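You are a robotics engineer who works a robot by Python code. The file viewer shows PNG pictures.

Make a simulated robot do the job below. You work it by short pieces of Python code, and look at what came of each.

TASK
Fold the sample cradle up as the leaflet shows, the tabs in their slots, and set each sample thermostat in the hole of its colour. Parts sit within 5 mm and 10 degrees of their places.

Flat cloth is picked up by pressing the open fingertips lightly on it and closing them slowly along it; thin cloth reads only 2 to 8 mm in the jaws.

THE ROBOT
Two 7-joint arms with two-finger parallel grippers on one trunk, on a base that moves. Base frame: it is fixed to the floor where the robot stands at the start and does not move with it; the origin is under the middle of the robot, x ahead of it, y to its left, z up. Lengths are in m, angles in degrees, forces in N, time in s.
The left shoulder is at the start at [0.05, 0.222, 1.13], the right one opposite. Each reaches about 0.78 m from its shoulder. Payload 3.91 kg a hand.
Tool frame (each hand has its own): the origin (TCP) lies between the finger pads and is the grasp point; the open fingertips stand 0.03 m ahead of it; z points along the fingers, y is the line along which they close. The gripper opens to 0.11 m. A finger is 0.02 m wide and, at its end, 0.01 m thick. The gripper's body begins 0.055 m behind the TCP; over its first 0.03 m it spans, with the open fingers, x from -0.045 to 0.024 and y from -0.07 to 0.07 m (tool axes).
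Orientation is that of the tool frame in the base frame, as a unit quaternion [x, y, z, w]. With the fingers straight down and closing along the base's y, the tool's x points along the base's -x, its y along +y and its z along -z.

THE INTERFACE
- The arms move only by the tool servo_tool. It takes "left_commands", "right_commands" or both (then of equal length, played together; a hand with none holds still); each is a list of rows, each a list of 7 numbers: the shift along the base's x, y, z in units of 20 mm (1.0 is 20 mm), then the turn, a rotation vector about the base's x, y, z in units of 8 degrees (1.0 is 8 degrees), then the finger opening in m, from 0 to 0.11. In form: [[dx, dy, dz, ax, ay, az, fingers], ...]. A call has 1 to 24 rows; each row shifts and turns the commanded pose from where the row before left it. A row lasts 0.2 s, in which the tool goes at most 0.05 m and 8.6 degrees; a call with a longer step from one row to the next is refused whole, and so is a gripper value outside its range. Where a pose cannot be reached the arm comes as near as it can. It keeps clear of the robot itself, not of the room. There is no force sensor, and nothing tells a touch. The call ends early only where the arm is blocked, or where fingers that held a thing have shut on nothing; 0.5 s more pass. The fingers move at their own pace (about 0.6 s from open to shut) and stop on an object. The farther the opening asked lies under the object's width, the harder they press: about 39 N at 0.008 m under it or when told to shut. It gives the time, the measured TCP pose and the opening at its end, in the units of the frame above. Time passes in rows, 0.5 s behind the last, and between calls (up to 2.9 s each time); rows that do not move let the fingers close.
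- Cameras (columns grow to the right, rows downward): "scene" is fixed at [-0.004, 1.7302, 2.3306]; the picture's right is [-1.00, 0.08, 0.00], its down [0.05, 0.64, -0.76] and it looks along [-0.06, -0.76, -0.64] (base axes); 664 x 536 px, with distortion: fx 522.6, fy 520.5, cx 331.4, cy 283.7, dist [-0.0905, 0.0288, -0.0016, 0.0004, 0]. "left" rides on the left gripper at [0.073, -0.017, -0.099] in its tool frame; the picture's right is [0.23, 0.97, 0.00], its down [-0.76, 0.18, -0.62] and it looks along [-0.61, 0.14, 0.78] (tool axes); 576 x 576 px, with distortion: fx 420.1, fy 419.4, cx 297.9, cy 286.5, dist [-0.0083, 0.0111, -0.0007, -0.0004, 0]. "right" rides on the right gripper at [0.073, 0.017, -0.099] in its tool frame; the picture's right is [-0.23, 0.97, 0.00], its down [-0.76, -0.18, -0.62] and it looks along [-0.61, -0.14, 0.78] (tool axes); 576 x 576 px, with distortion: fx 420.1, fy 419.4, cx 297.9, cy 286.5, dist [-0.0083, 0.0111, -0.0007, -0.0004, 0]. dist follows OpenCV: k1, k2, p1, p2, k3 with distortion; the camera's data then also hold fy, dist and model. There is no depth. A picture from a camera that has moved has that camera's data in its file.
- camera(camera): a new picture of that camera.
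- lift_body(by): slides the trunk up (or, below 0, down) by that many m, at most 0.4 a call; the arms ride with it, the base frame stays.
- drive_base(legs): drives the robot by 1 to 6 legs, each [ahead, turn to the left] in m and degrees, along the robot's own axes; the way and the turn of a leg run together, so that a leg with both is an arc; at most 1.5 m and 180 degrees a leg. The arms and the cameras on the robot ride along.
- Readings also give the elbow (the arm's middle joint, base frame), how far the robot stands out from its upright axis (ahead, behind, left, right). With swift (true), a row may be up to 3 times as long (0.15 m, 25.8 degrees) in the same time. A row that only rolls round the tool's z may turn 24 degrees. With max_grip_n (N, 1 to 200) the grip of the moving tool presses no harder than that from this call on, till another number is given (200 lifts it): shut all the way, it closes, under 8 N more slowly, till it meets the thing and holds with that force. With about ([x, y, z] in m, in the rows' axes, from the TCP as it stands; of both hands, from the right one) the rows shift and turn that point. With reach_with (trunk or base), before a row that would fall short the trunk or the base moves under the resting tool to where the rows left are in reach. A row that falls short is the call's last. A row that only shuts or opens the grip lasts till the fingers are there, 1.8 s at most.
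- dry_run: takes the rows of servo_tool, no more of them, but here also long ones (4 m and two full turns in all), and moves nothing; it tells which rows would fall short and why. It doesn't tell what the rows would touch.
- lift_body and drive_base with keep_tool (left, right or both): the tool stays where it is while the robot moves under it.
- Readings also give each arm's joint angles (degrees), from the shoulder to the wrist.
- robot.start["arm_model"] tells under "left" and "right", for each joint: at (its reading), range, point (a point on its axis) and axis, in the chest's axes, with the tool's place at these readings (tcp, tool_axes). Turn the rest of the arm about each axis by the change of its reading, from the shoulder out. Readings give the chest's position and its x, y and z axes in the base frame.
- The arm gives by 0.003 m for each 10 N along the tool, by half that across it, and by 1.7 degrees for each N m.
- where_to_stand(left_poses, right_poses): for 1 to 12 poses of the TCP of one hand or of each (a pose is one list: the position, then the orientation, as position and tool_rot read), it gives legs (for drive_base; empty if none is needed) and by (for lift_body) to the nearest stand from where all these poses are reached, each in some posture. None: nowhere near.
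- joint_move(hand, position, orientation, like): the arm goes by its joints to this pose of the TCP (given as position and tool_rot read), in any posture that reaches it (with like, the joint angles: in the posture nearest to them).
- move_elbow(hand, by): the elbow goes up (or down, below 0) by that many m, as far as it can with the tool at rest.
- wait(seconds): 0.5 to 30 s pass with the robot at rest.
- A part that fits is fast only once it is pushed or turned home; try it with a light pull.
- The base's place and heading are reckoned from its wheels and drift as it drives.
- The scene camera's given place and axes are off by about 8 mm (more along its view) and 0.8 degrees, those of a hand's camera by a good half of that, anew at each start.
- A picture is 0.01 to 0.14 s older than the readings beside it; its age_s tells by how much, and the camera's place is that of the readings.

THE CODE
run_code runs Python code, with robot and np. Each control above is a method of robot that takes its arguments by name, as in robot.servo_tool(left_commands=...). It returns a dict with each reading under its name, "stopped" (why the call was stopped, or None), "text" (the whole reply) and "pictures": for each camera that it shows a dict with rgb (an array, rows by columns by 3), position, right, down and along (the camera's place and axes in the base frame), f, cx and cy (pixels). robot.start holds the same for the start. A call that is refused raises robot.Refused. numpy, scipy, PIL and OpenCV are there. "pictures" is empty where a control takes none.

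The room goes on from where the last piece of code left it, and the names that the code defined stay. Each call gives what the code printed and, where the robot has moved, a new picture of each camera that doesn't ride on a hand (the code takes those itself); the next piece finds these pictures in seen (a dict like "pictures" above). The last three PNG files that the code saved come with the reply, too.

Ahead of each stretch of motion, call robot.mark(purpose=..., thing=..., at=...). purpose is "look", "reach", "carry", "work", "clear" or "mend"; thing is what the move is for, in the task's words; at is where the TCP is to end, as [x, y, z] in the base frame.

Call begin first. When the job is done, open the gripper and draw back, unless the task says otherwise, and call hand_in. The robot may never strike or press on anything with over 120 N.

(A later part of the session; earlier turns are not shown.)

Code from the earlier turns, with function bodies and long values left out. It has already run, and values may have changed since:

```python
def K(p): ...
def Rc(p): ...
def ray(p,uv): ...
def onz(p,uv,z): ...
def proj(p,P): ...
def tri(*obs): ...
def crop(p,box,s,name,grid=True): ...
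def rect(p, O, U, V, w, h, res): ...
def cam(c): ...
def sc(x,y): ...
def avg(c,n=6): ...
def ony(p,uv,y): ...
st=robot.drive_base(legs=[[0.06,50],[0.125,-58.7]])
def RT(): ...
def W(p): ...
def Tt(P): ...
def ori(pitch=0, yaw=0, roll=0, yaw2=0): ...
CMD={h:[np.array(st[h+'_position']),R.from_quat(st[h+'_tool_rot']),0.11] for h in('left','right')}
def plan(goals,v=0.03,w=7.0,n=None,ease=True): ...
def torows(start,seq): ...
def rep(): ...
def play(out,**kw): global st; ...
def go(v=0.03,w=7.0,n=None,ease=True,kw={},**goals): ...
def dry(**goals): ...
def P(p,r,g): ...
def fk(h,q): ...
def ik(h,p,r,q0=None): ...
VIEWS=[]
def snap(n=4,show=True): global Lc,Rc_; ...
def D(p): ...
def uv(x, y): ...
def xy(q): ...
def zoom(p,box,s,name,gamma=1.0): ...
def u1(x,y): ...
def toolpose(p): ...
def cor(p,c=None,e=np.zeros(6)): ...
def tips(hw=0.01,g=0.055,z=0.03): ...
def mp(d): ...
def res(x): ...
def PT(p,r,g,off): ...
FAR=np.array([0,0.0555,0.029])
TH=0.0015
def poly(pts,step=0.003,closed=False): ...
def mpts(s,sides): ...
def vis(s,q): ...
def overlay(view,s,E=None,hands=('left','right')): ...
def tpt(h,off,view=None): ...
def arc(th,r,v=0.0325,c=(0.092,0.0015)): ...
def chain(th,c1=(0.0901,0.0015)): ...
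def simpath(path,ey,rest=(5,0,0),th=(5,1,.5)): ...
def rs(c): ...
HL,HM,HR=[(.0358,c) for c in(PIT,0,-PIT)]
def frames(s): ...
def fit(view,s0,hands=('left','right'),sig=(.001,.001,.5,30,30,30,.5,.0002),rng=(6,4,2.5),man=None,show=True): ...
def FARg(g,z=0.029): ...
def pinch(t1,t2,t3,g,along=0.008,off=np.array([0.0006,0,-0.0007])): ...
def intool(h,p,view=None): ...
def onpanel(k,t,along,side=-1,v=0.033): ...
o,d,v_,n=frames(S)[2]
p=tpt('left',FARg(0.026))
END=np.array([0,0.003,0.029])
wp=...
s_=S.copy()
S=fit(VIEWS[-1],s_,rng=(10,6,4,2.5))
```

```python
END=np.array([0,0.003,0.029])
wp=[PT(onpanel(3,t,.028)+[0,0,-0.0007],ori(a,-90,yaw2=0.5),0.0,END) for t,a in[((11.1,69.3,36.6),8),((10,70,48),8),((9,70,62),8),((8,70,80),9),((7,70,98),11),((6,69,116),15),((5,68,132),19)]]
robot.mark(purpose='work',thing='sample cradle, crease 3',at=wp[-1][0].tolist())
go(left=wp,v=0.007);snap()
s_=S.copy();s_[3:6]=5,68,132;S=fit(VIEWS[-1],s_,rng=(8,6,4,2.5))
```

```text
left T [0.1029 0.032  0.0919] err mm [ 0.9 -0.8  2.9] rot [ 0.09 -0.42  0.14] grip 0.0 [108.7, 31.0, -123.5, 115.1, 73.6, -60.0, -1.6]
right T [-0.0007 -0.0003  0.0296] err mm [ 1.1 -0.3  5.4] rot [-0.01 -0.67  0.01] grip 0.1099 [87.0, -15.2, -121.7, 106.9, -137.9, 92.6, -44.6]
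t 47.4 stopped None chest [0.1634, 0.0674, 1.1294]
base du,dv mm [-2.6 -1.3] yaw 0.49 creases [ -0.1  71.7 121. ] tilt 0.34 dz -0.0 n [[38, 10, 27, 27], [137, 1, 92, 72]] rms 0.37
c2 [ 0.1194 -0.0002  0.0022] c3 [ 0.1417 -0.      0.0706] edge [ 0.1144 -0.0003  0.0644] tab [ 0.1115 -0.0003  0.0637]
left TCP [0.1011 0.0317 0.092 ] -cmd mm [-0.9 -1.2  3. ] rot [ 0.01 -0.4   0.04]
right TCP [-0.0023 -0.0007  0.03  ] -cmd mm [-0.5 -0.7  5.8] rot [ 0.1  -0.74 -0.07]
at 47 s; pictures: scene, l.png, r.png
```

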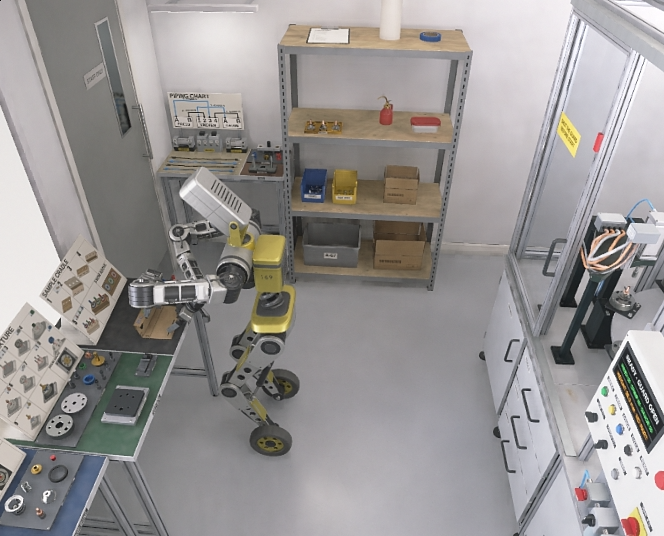

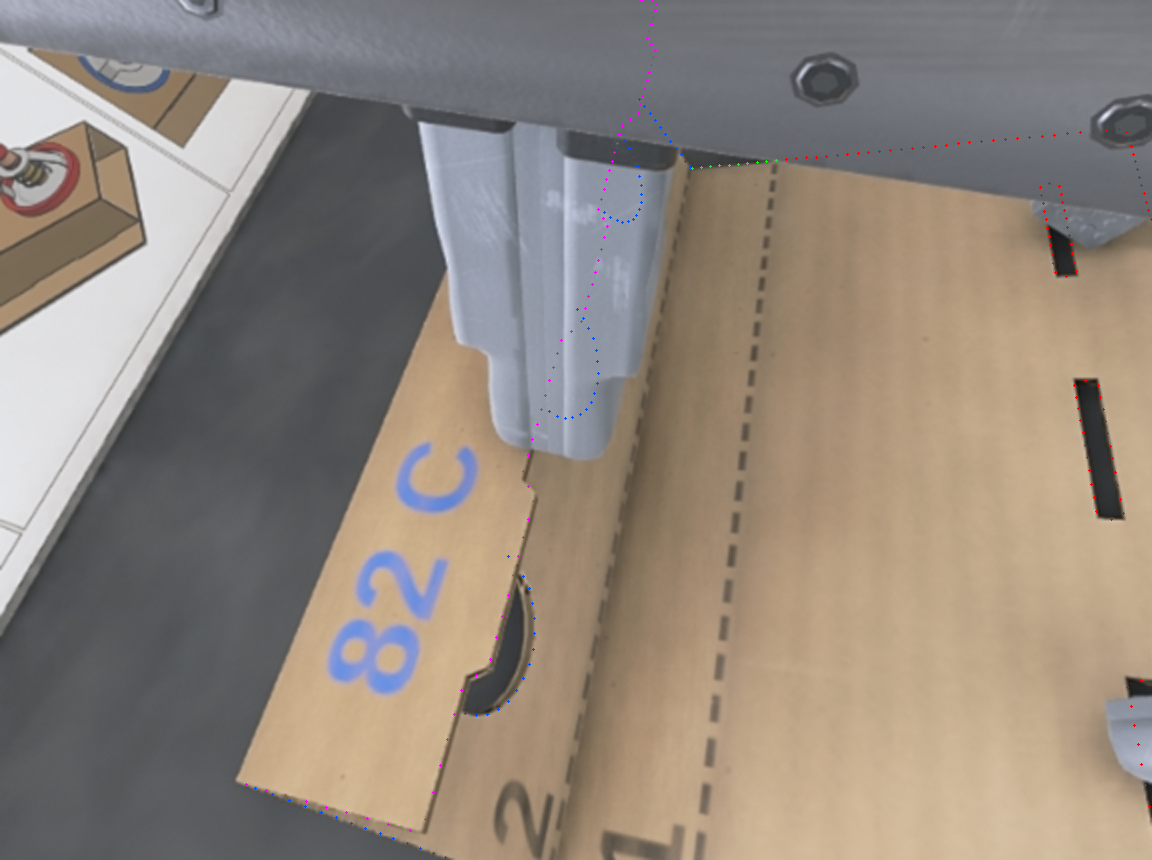

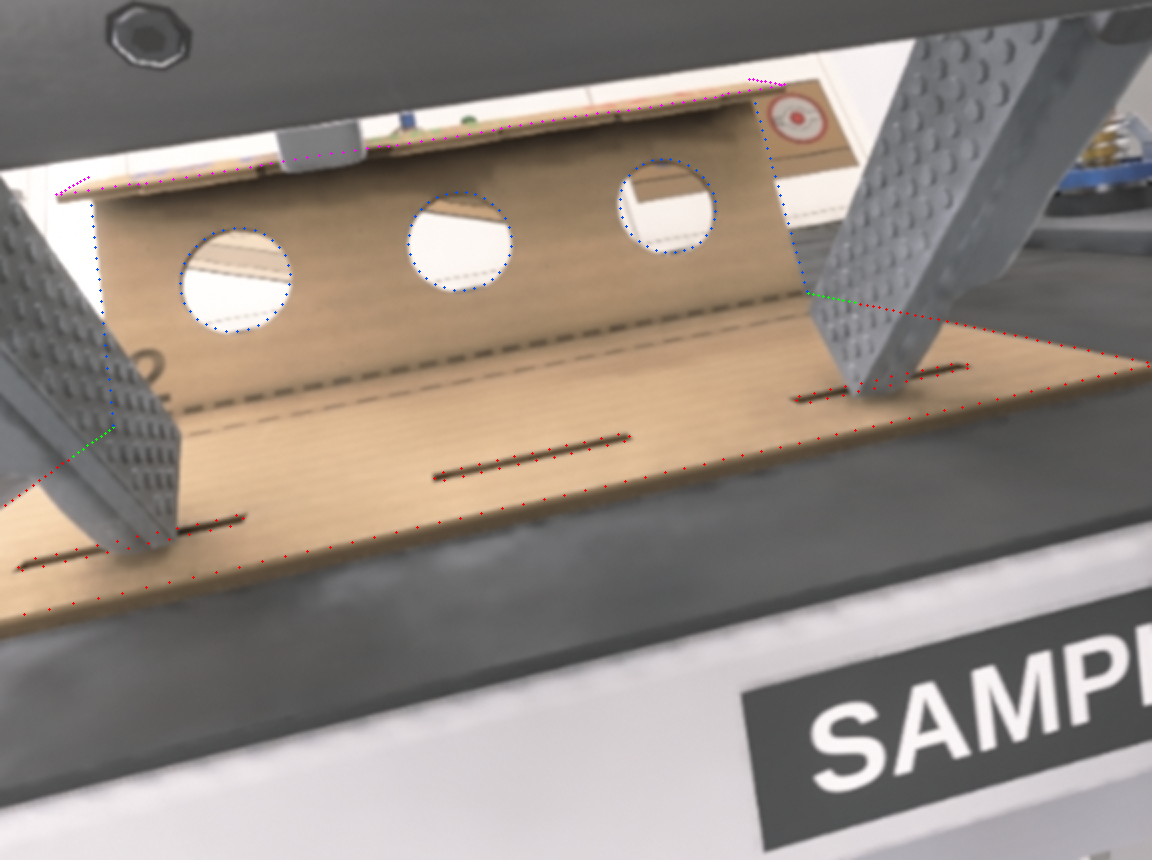

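```python
a=[CMD['left'][0]+RT().apply([0.001,0,-0.0065]),CMD['left'][1],0.0]
robot.mark(purpose='work',thing='sample cradle, crease 3',at=a[0].tolist())
go(left=[a],n=2)
wp=[PT([0.114,0.033,0.082],ori(12,-90,yaw2=.5),0.0,END),PT([0.117,0.033,0.106],ori(4,-90,yaw2=.5),0.0,END),
PT([0.14,0.033,0.108],ori(-6,-90,yaw2=.5),0.045,FARg(0.045)),PT([0.158,0.033,0.088],ori(-16,-90,yaw2=.5),0.09,FARg(0.09)),PT([0.148,0.033,0.05],ori(-24,-90,yaw2=.5),0.11,FAR),PT([0.127,0.033,0.007],ori(-25,-90,yaw2=.5),0.11,FAR)]
robot.mark(purpose='reach',thing='sample cradle, back wall',at=wp[-1][0].tolist())
go(left=wp,v=0.016,w=5);snap()
s_=S.copy();s_[3:6]=7,68,66;S=fit(VIEWS[-1],s_,rng=(12,8,6,4,2.5));print(tpt('left',FAR))
```

```text
left T [0.1037 0.0316 0.0863] err mm [ 0.7 -1.3  3.8] rot [ 0.03 -0.67  0.13] grip 0.0 [107.7, 30.8, -123.8, 114.6, 72.3, -59.6, -1.1]
right T [-0.0007 -0.0003  0.0296] err mm [ 1.1 -0.3  5.4] rot [-0.01 -0.67  0.01] grip 0.1099 [87.0, -15.2, -121.7, 106.9, -137.9, 92.6, -44.6]
t 48.1 stopped None chest [0.1634, 0.0674, 1.1294]
left T [0.0898 0.0323 0.0569] err mm [ 0.9 -0.3  0.1] rot [ 0.09 -0.41 -0.39] grip 0.1097 [93.7, 22.0, -115.9, 78.3, 118.6, -82.8, -42.1]
right T [-0.0005 -0.0004  0.0296] err mm [ 1.3 -0.4  5.4] rot [-0.01 -0.67  0.01] grip 0.1099 [87.0, -15.3, -121.8, 106.9, -137.9, 92.6, -44.6]
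t 51.3 stopped None chest [0.1637, 0.0674, 1.1298]
base du,dv mm [-2.1 -1.4] yaw 0.42 creases [ 6.7 68.6 66.2] tilt 0.40 dz 0.0 n [[114, 10, 13, 23], [139, 3, 114, 0]] rms 0.37
c2 [ 0.1196 -0.0005  0.0059] c3 [ 0.1374 -0.0004  0.0756] edge [ 0.1154 -0.0006  0.0929] tab [ 0.113  -0.0006  0.0948]
left TCP [0.0888 0.0318 0.0562] -cmd mm [-0.2 -0.9 -0.5] rot [ 0.14 -0.35 -0.26]
right TCP [-0.0017 -0.001   0.0301] -cmd mm [ 0.  -1.   5.9] rot [ 0.13 -0.68 -0.09]
[0.1271 0.0321 0.0067]
at 51 s; pictures: scene, l.png, r.png
```

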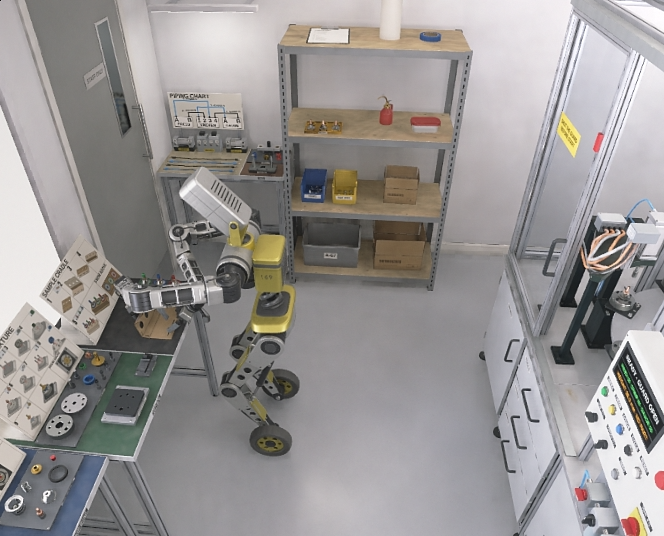

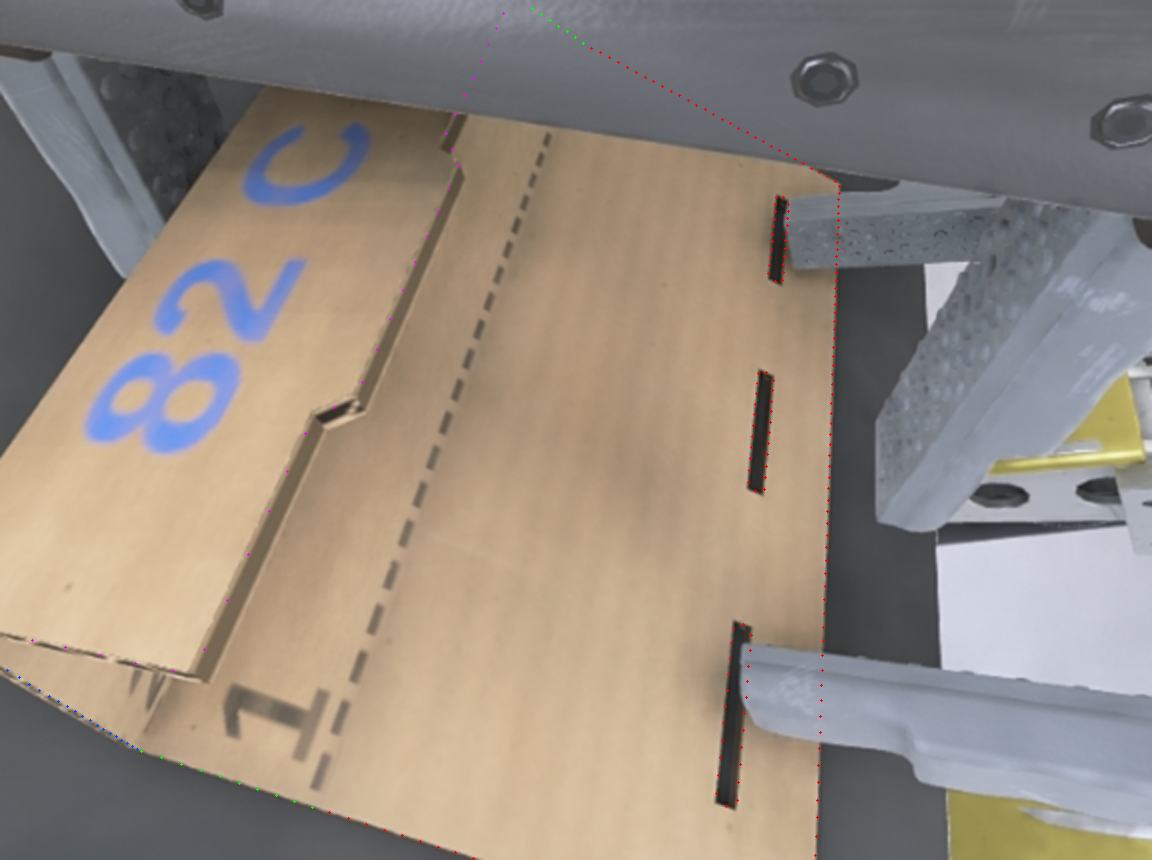

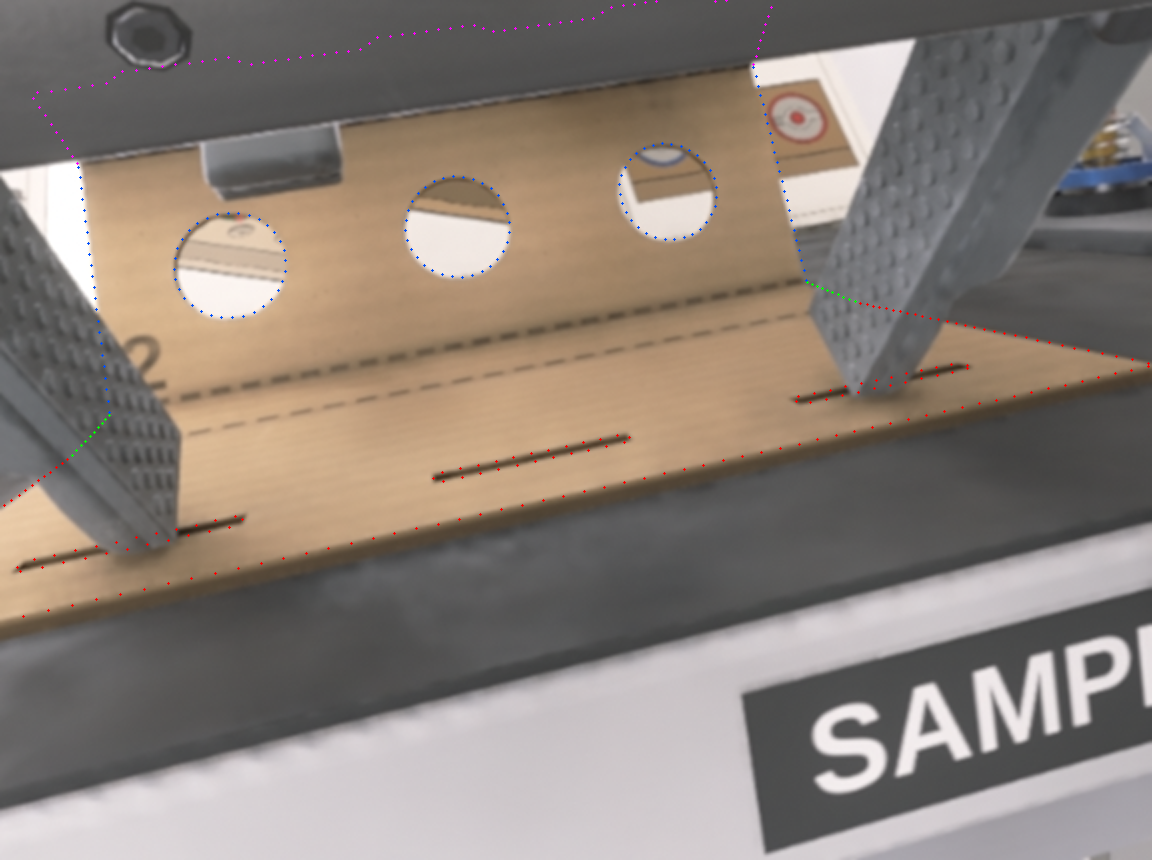

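```python
def clear(pl,pr=None):
    pr=pr or [VIEWS[-1]['right']['Tfit'][0],VIEWS[-1]['right']['Tfit'][1],st['right_grip_width']]
    def boxes(g): return [([-.045,-.07,-.085],[.024,.07,-.055]),([-.047,-.055,-.135],[.035,.055,-.085]),([-.045,-.045,-.23],[.045,.045,-.135]),([.03,-.04,-.13],[.1,.04,-.075]),
      ([-.01,g/2,0],[.01,g/2+.011,.029]),([-.01,-g/2-.011,0],[.01,-g/2,.029]),([-.011,g/2,-.055],[.011,g/2+.016,0.005]),([-.011,-g/2-.016,-.055],[.011,-g/2,0.005])]
    best=9
    for lo,hi in boxes(pl[2]):
        G=np.stack(np.meshgrid(*[np.linspace(a,b,max(2,int((b-a)/.005))) for a,b in zip(lo,hi)]),-1).reshape(-1,3)
        Q=pr[1].inv().apply(pl[0]+pl[1].apply(G)-pr[0])
        for l2,h2 in boxes(pr[2]): best=min(best,np.linalg.norm(Q-np.clip(Q,l2,h2),axis=1).min())
    return round(best,3)
C1=(0.0897,0.0018)
Ls=[PT(p,ori(-23,-90,yaw2=.5),0.11,FAR) for p in([0.124,.033,.004],[0.1212,.033,.0036],[0.1186,.033,.0036])]
Ls+=[PT(arc(c,r_,.033,C1),ori(-a,-90,yaw2=.5),0.11,FAR) for c,r_,a in[(8,.0287,23),(14,.0285,24),(21,.0283,26),(28,.0281,28),(35,.0278,31),(42,.0274,34),(48,.027,37)]]
print([clear(p) for p in Ls])
robot.mark(purpose='work',thing='sample cradle, crease 1',at=Ls[-1][0].tolist())
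play(dict(left=Ls));snap()
s_=S.copy();s_[3:6]=52,69,66;S=fit(VIEWS[-1],s_,rng=(12,8,6,4,2.5));print(tpt('left',FAR))
```

```text
[np.float64(0.018), np.float64(0.017), np.float64(0.015), np.float64(0.016), np.float64(0.019), np.float64(0.023), np.float64(0.024), np.float64(0.026), np.float64(0.023), np.float64(0.021)]
left T [0.086  0.0334 0.079 ] err mm [5.1 0.6 0.6] rot [ 0.18 -1.32  0.38] grip 0.1101 [92.5, 19.2, -114.6, 69.7, 126.7, -94.0, -46.0]
right T [-0.0025  0.0021  0.0317] err mm [-0.7  2.1  7.5] rot [-0.05 -0.53  0.38] grip 0.1099 [87.0, -15.3, -121.8, 107.2, -138.0, 92.6, -44.6]
t 53.6 stopped None chest [0.1643, 0.0677, 1.1316]
base du,dv mm [-3.4 -0.5] yaw 0.99 creases [ 31.9  68.6 102.6] tilt 2.77 dz 0.0 n [[13, 10, 77, 7], [134, 5, 58, 0]] rms 0.42
c2 [0.1132 0.0016 0.023 ] c3 [0.0966 0.0013 0.0931] edge [0.0714 0.0008 0.0809] tab [0.0687 0.0008 0.0796]
left TCP [0.0846 0.0333 0.0781] -cmd mm [ 3.7  0.5 -0.3] rot [ 0.07 -1.33  0.34]
right TCP [-0.0016 -0.0001  0.0306] -cmd mm [ 0.2 -0.1  6.4] rot [ 0.12 -0.43  0.32]
[0.1128 0.0337 0.0222]
at 54 s; pictures: scene, l.png, r.png
```

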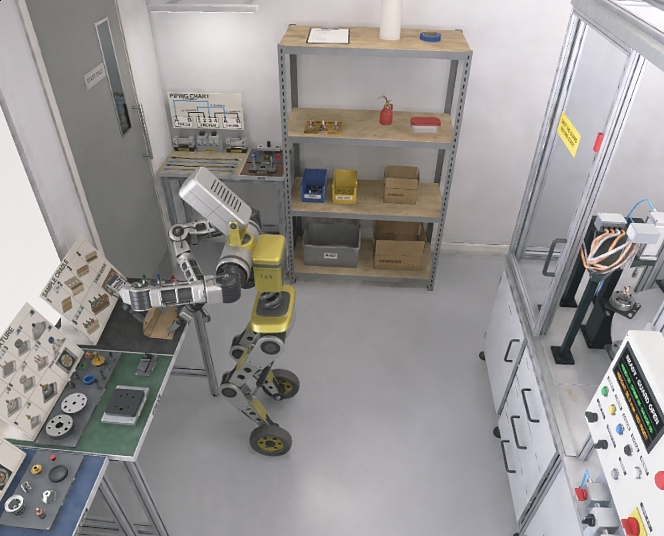

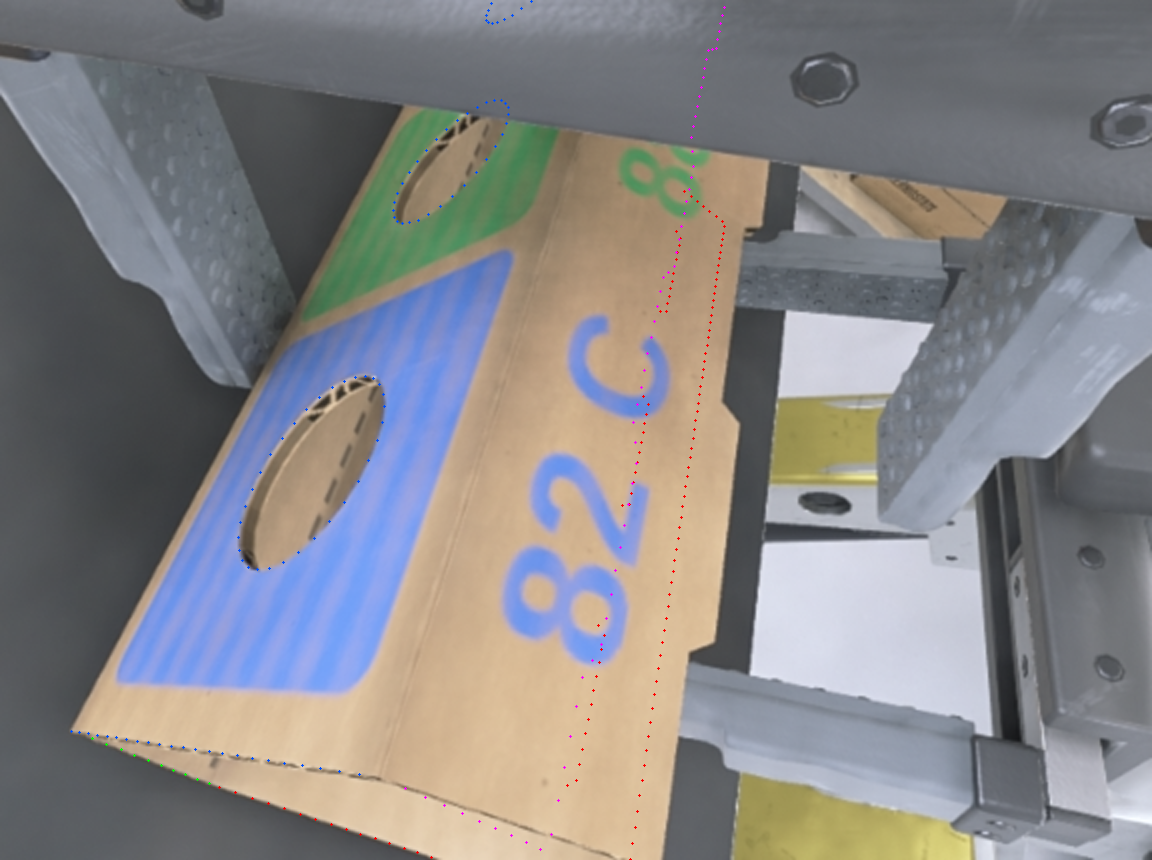

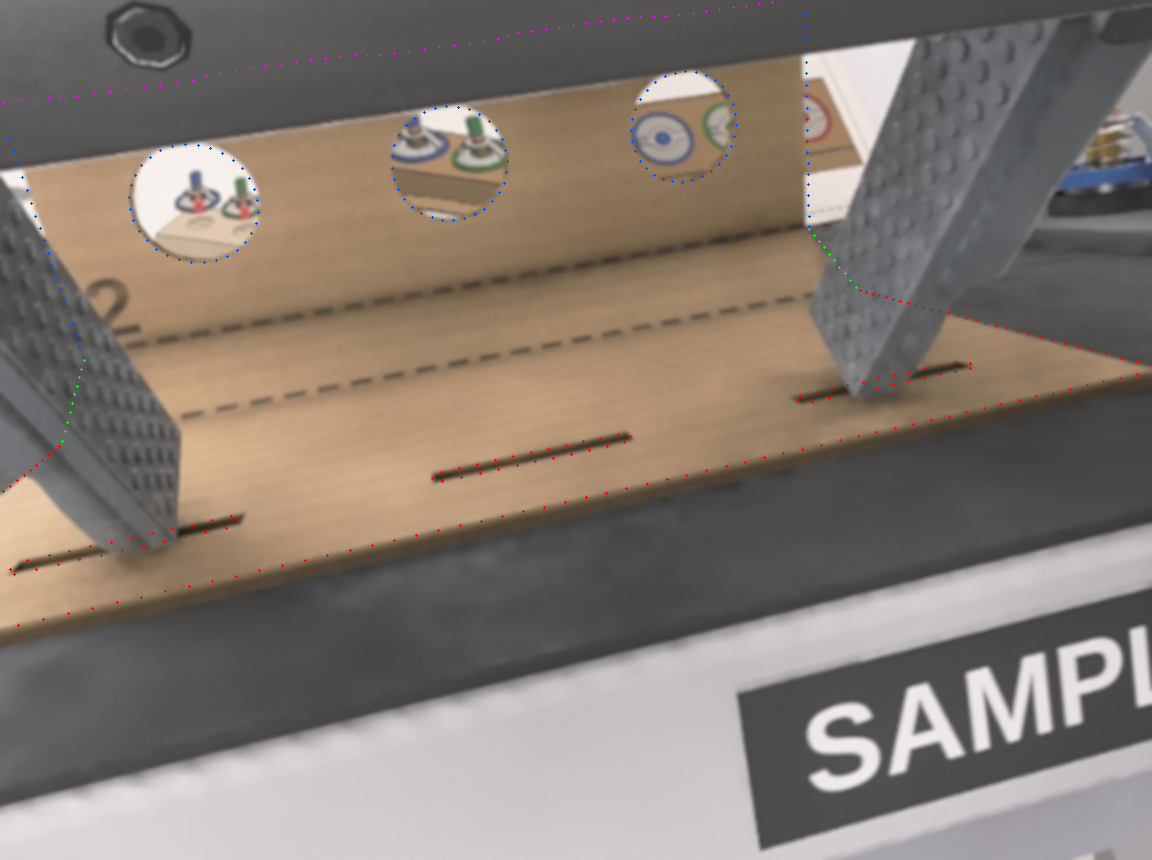

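```python
C1=(0.0887,0.0018)
Ls=[PT(arc(c,r_,.033,C1),ori(-a,-90,yaw2=.5),0.11,FAR) for c,r_,a in[(53,.0252,39),(60,.0243,42),(68,.0238,45),(77,.0235,47),(86,.0232,49),(94,.023,50)]]
print([float(clear(p)) for p in Ls])
robot.mark(purpose='work',thing='sample cradle, crease 1',at=Ls[-1][0].tolist())
play(dict(left=Ls));snap()
s_=S.copy();s_[3:7]=88,69,66,0.6;S=fit(VIEWS[-1],s_,rng=(12,8,6,4,2.5));print(tpt('left',FAR))
```

```text
[0.019, 0.02, 0.023, 0.024, 0.025, 0.025]
left T [0.0804 0.0323 0.092 ] err mm [ 6.8 -0.6  6.1] rot [-0.09 -1.46  0.22] grip 0.1091 [89.4, 14.4, -115.2, 57.9, 134.6, -106.4, -50.5]
right T [-0.0002  0.0004  0.0293] err mm [1.6 0.4 5.1] rot [-0.37 -0.7  -0.01] grip 0.1099 [87.0, -15.3, -121.9, 106.8, -137.8, 92.6, -44.9]
t 55.3 stopped None chest [0.1639, 0.0678, 1.1311]
base du,dv mm [-4.  -0.9] yaw 1.08 creases [77.2 69.6 93.3] tilt 0.54 dz -0.0 n [[36, 8, 90, 0], [135, 1, 13, 8]] rms 0.44
c2 [0.0943 0.001  0.0316] c3 [ 0.0337 -0.0001  0.0705] edge [ 0.02   -0.0004  0.0461] tab [ 0.0185 -0.0004  0.0435]
left TCP [0.0794 0.0324 0.0916] -cmd mm [ 5.8 -0.5  5.7] rot [-0.19 -1.4   0.22]
right TCP [-0.     -0.0005  0.0297] -cmd mm [ 1.8 -0.5  5.5] rot [-0.03 -0.66  0.04]
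[0.0943 0.0324 0.0308]
at 55 s; pictures: scene, l.png, r.png
```

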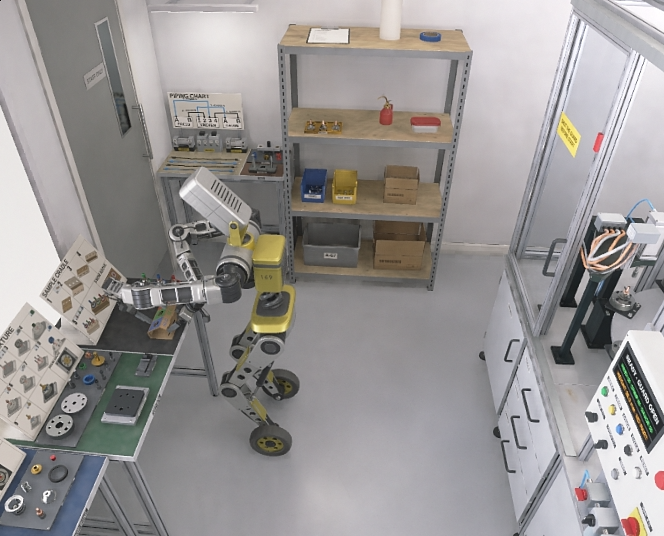

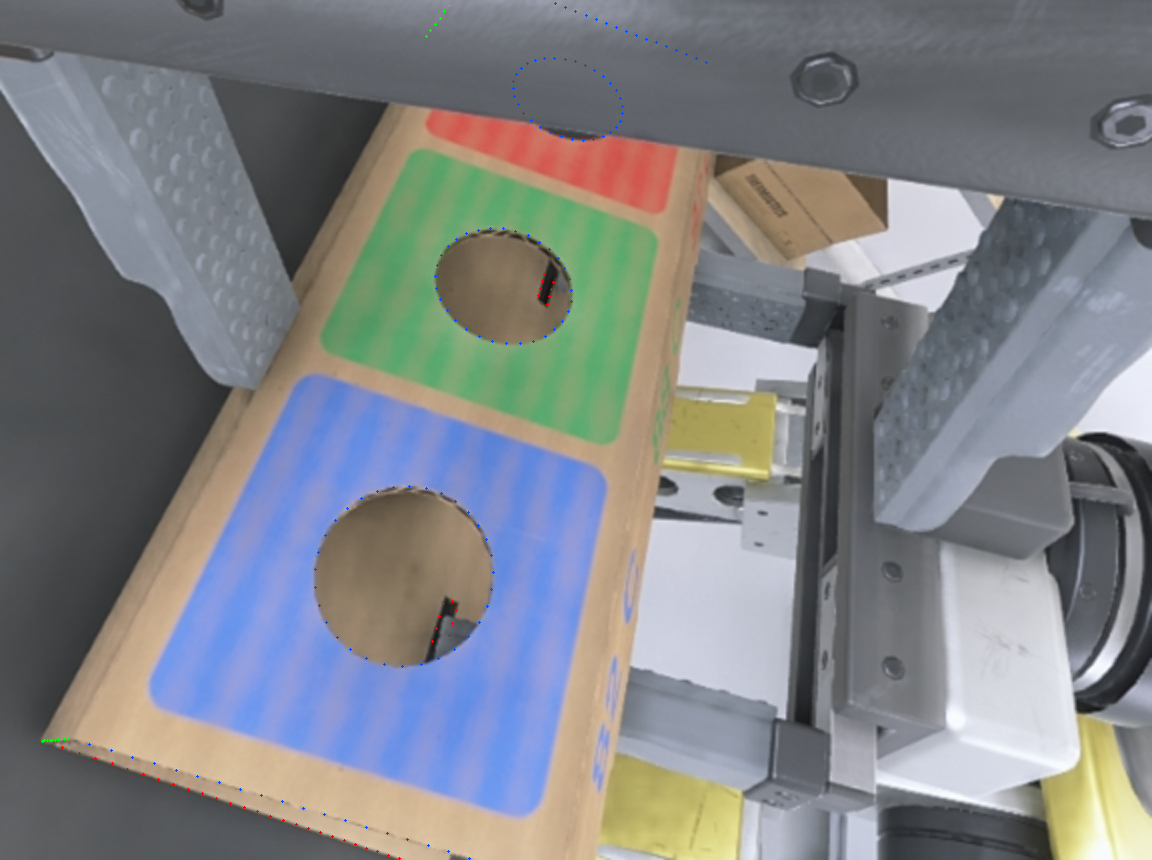

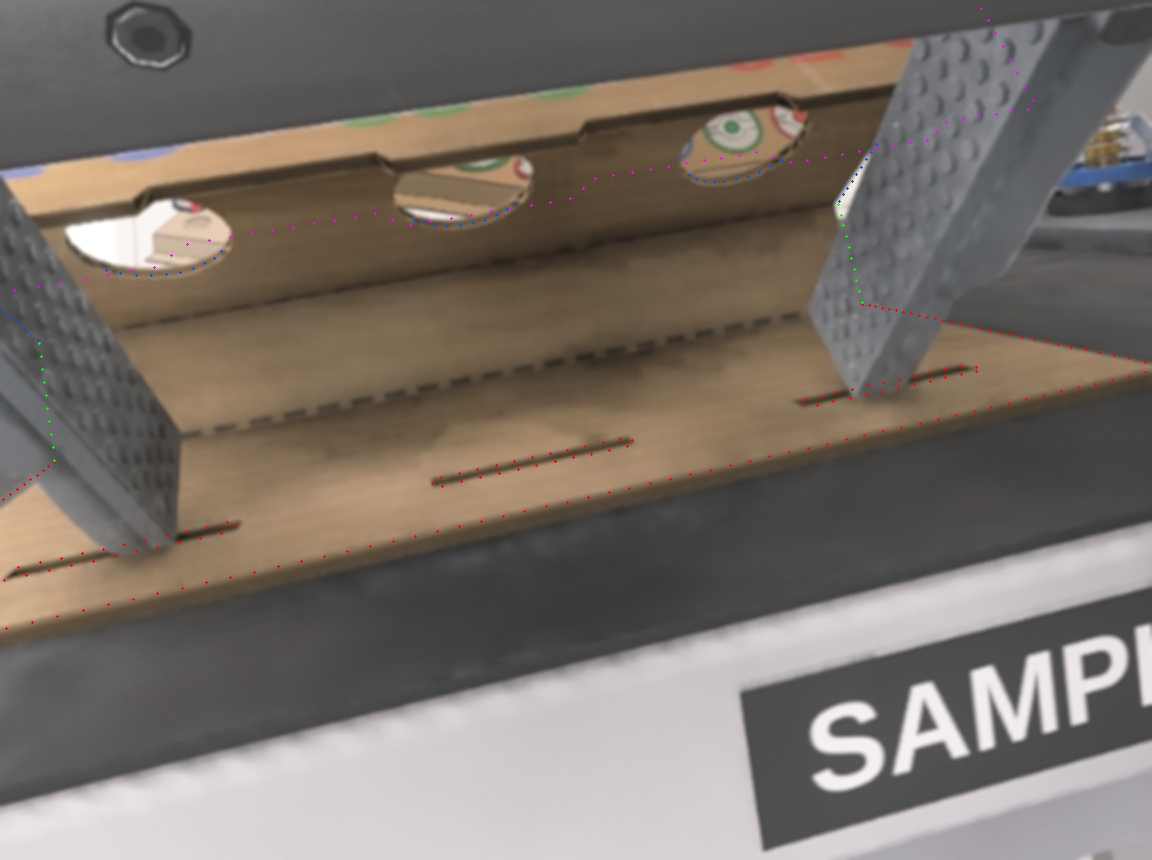

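```python
C1=(0.0878,0.0018)
Ls=[PT(arc(c,r_,.033,C1),ori(-a,-90,yaw2=.7),0.11,FAR) for c,r_,a in[(99,.0252,51),(105,.0265,52),(111,.027,53),(117,.027,54),(121,.027,54.5)]]
print([float(clear(p)) for p in Ls]);dry(left=Ls)
robot.mark(purpose='work',thing='sample cradle, crease 1',at=Ls[-1][0].tolist())
play(dict(left=Ls));snap()
s_=S.copy();s_[3:7]=108,45,80,0.6;S=fit(VIEWS[-1],s_,rng=(12,8,6,4,2.5));print(tpt('left',FAR))
```

```text
[0.025, 0.025, 0.025, 0.024, 0.023]
every row is in reach
left T [0.0682 0.0327 0.0921] err mm [ 2.9 -0.2  5.1] rot [ 0.06 -1.    0.14] grip 0.1093 [87.8, 13.9, -114.9, 56.8, 136.5, -109.7, -50.0]
right T [-0.0002  0.0005  0.0289] err mm [1.6 0.5 4.7] rot [-0.82 -0.74  0.17] grip 0.1099 [86.9, -15.5, -122.0, 106.4, -137.5, 92.8, -45.1]
t 56.5 stopped None chest [0.1639, 0.0676, 1.1311]
base du,dv mm [-4.4 -1. ] yaw 1.12 creases [107.2  39.6 100.5] tilt 0.63 dz -0.0 n [[54, 3, 91, 0], [133, 0, 16, 12]] rms 0.43
c2 [0.0785 0.0006 0.031 ] c3 [ 0.0178 -0.0006  0.0699] edge [ 0.0073 -0.0008  0.0439] tab [ 0.0062 -0.0008  0.0412]
left TCP [0.0687 0.0318 0.0925] -cmd mm [ 3.5 -1.1  5.5] rot [ 0.07 -1.12 -0.09]
right TCP [ 0.0001 -0.001   0.0292] -cmd mm [ 1.9 -1.   5. ] rot [-0.69 -0.74  0.06]
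[0.0786 0.032  0.0307]
at 57 s; pictures: scene, l.png, r.png
```

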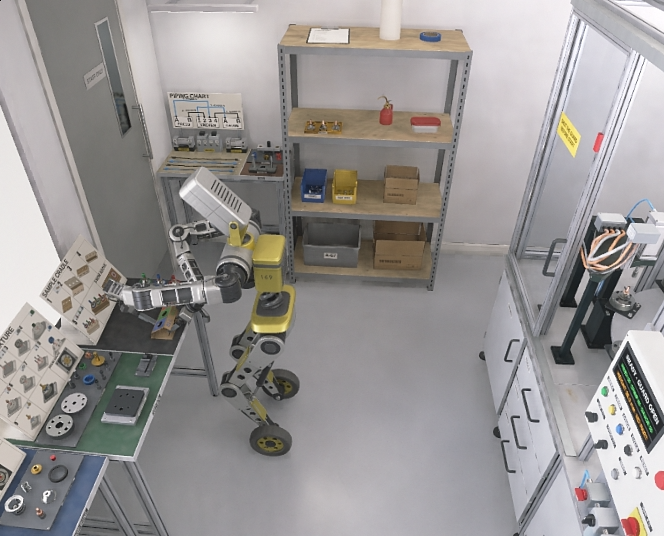

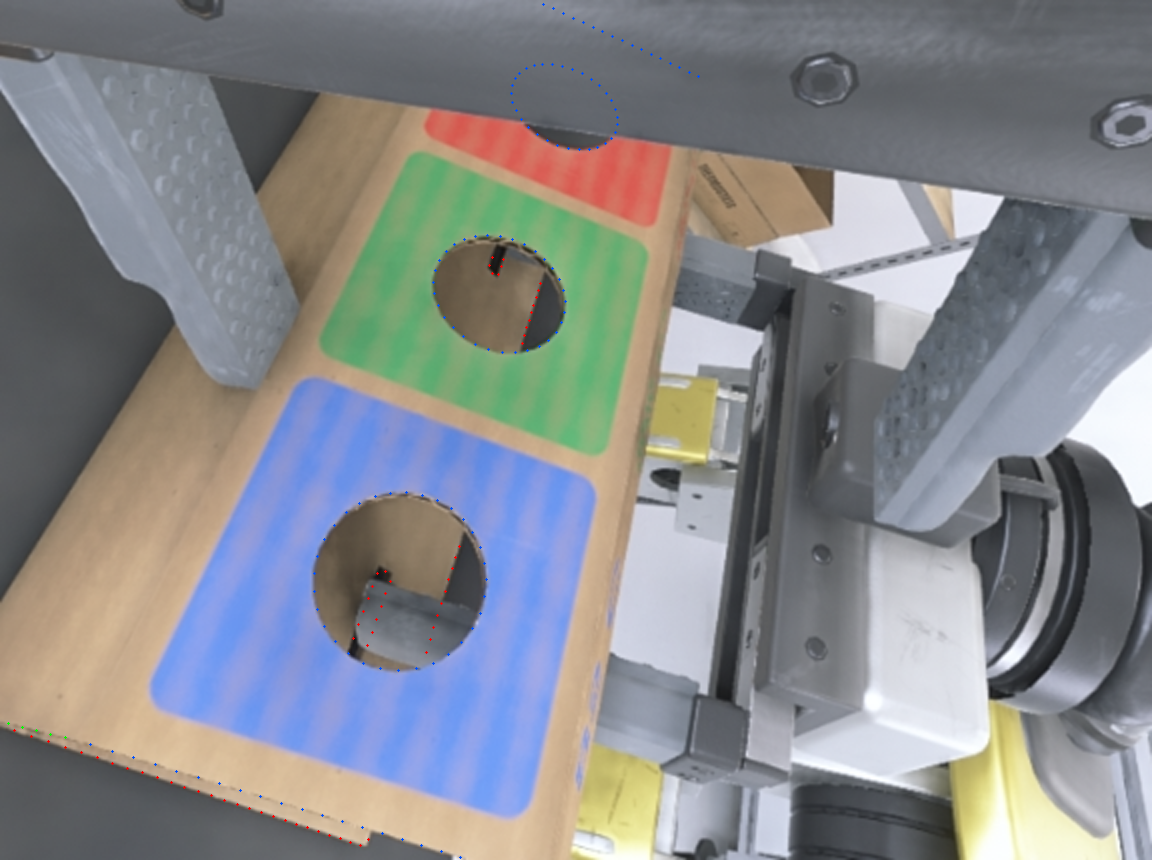

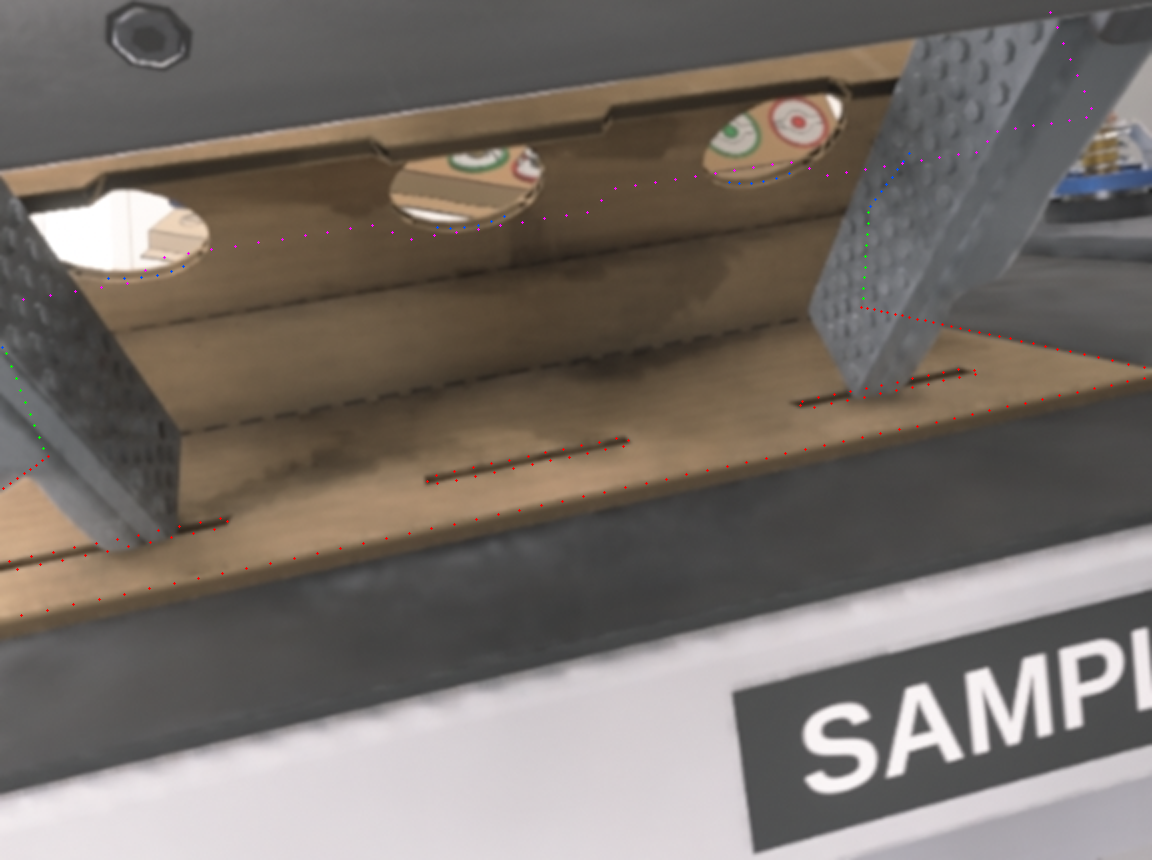

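```python
wp=[PT(arc(c,r_,.033,C1),ori(-a,-90,yaw2=1),0.11,FAR) for c,r_,a in[(108,.029,53),(90,.030,51),(70,.031,48),(53,.032,46),(43,.031,46),(42,.02,46),(44,.0125,46),(60,.0105,44)]]
print([float(clear(p)) for p in wp]);dry(left=wp)
robot.mark(purpose='reach',thing='sample cradle, both walls',at=wp[-1][0].tolist())
go(left=wp,v=0.008);snap()
s_=S.copy();s_[3:7]=62,66,66,0.6;S=fit(VIEWS[-1],s_,sig=(.001,.001,.5,30,30,3,.5,.0002),rng=(12,8,6,4,2.5));print(tpt('left',FAR))
```

```text
[0.027, 0.032, 0.033, 0.034, 0.036, 0.026, 0.02, 0.014]
every row is in reach
left T [0.0753 0.0323 0.0715] err mm [ 2.  -0.4  1.2] rot [ 0.25 -0.27 -0.03] grip 0.11 [89.3, 16.5, -115.6, 63.4, 131.1, -99.5, -48.8]
right T [-0.0011  0.0001  0.0287] err mm [0.7 0.1 4.5] rot [-1.04 -0.65  0.08] grip 0.1099 [86.9, -15.6, -121.9, 106.3, -137.3, 92.8, -45.3]
t 59.0 stopped None chest [0.1643, 0.0678, 1.1314]
base du,dv mm [-5.2 -1.1] yaw 1.48 creases [52.9 59.8 64.4] tilt 0.66 dz -0.1 n [[16, 10, 54, 28], [131, 4, 51, 0]] rms 0.43
c2 [0.1045 0.0017 0.0266] c3 [0.076  0.001  0.0927] edge [0.0481 0.0002 0.0938] tab [0.0451 0.0002 0.094 ]
left TCP [0.075  0.0318 0.0703] -cmd mm [ 1.7 -0.9  0. ] rot [ 0.02 -0.38 -0.12]
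right TCP [-0.0005 -0.0014  0.029 ] -cmd mm [ 1.3 -1.4  4.7] rot [-0.87 -0.6   0.01]
[0.0952 0.0321 0.011 ]
at 59 s; pictures: scene, l.png, r.png
```

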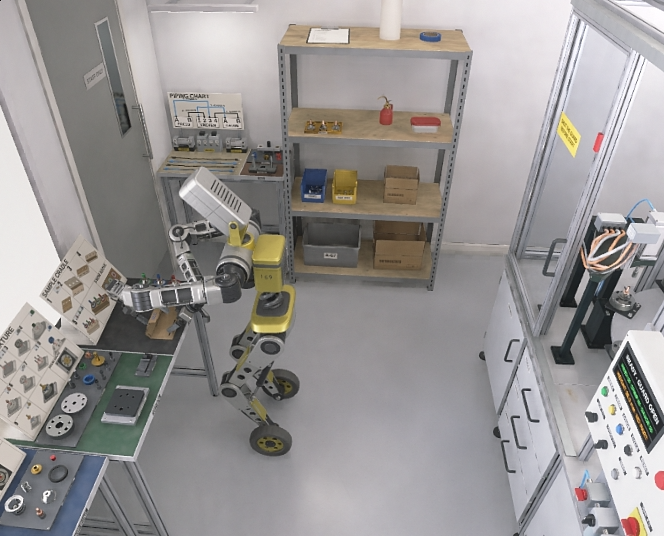

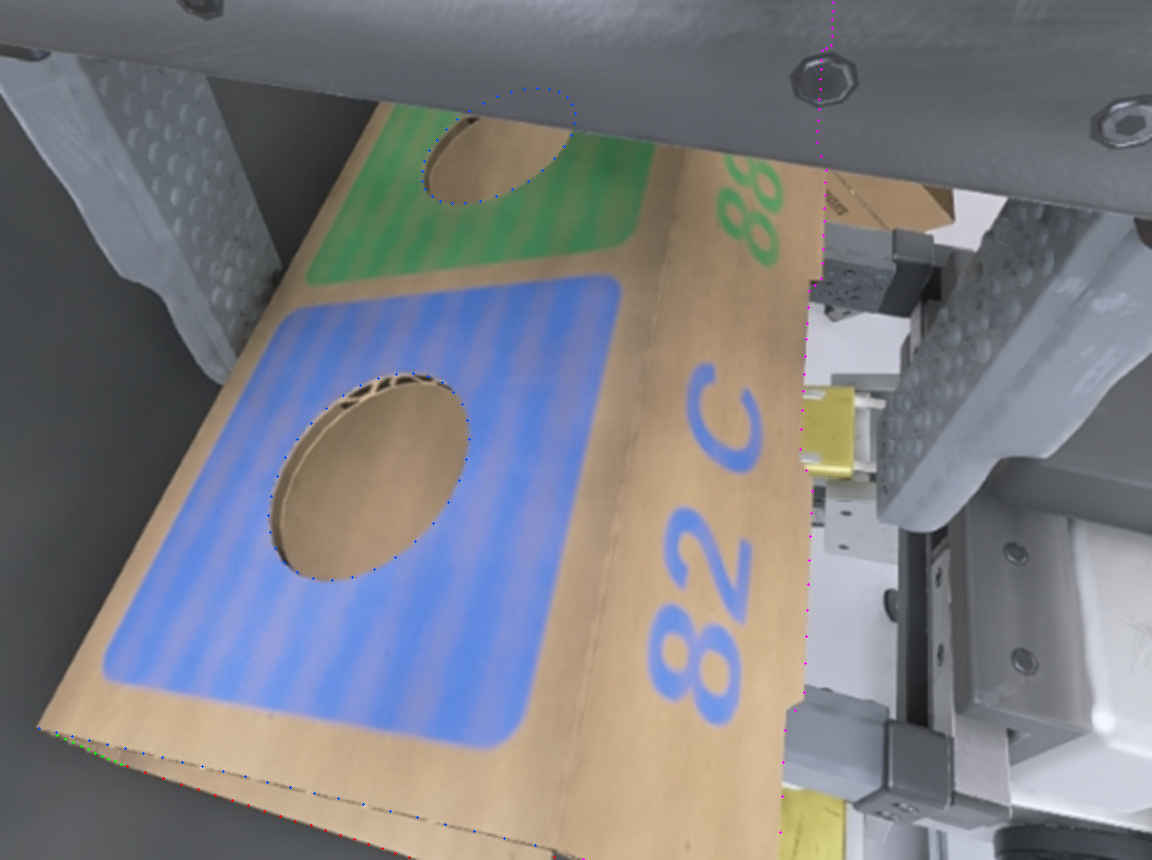

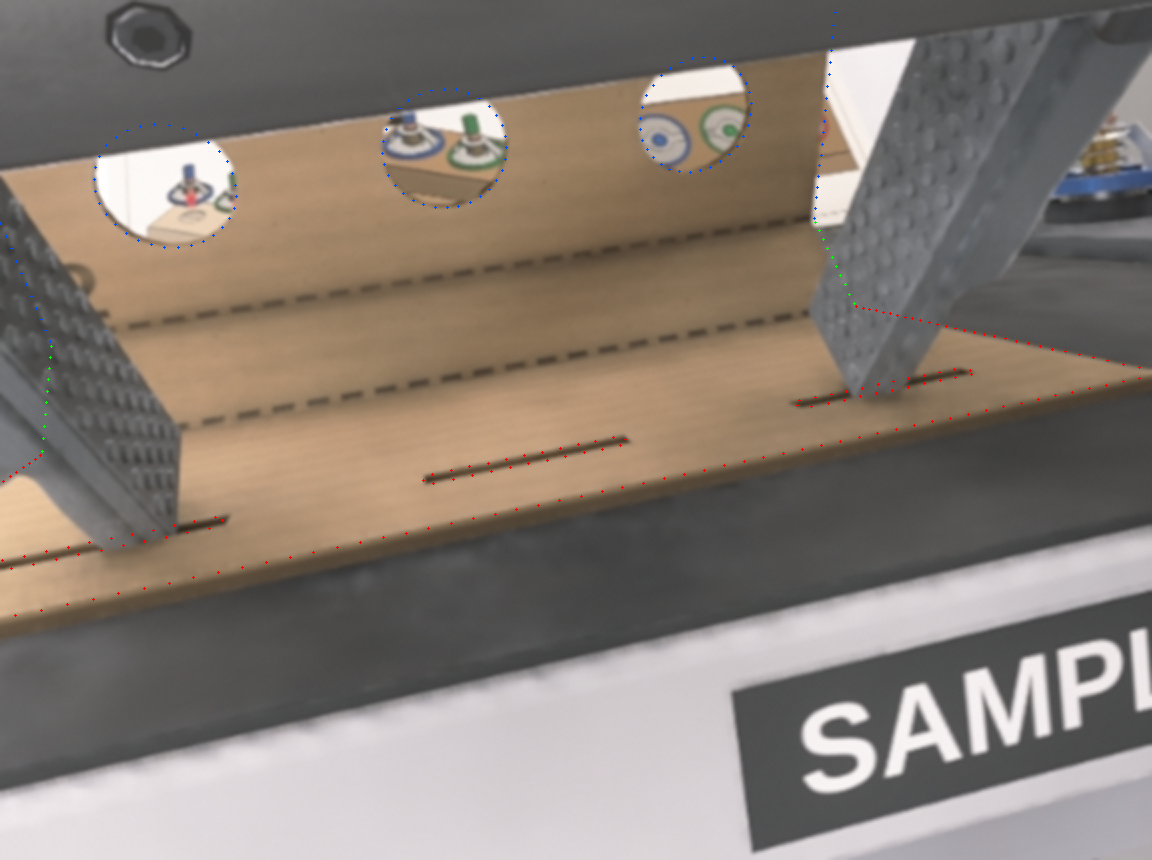

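```python
wp=[PT([0.0875,0.032,0.0125],ori(-47,-90,yaw2=1.5),0.101,FARg(0.101))]
print([float(clear(p)) for p in wp])
robot.mark(purpose='reach',thing='sample cradle, both walls',at=wp[-1][0].tolist())
go(left=wp,n=3,ease=False);snap()
s_=S.copy();s_[3:7]=70,60,64,0.6;S=fit(VIEWS[-1],s_,sig=(.001,.001,.5,30,30,3,.5,.0002),rng=(12,8,6,4,2.5))
def pins():
    g=st['left_grip_width'];F=frames(S)
    for k,sg in((1,1),(3,-1)):
        o,d,v_,n=F[k];p=tpt('left',[0,sg*(g/2+.0005),.029]);print('panel',k,'tip',p,'along %.4f gap %.4f'%((p-o)@d,-(p-o)@n-TH))
pins()
```

```text
[0.019]
left T [0.0778 0.033  0.0711] err mm [3.9 1.3 1.5] rot [ 0.54 -0.73 -0.1 ] grip 0.1019 [88.0, 15.0, -115.4, 59.8, 132.2, -102.3, -49.4]
right T [-0.0015  0.0001  0.0287] err mm [0.3 0.1 4.5] rot [-1.09 -0.5   0.19] grip 0.1099 [86.9, -15.6, -122.0, 106.5, -137.3, 92.7, -45.4]
t 60.0 stopped None chest [0.1643, 0.0679, 1.1314]
base du,dv mm [-6.4 -0.5] yaw 1.81 creases [71.3 58.7 64.4] tilt 0.73 dz -0.1 n [[28, 7, 77, 35], [131, 2, 42, 0]] rms 0.43
c2 [0.0948 0.0027 0.0311] c3 [0.0478 0.0012 0.0856] edge [0.0208 0.0003 0.0784] tab [0.0179 0.0003 0.0776]
left TCP [0.0757 0.0323 0.0706] -cmd mm [1.7 0.6 1. ] rot [ 0.51 -0.65 -0.1 ]
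right TCP [-0.0016 -0.0006  0.0289] -cmd mm [ 0.2 -0.6  4.6] rot [-0.92 -0.57  0.21]
panel 1 tip [0.0902 0.0331 0.0133] along 0.0120 gap 0.0005
panel 3 tip [0.0192 0.0308 0.0878] along 0.0262 gap 0.0077
at 60 s; pictures: scene, l.png, r.png
```

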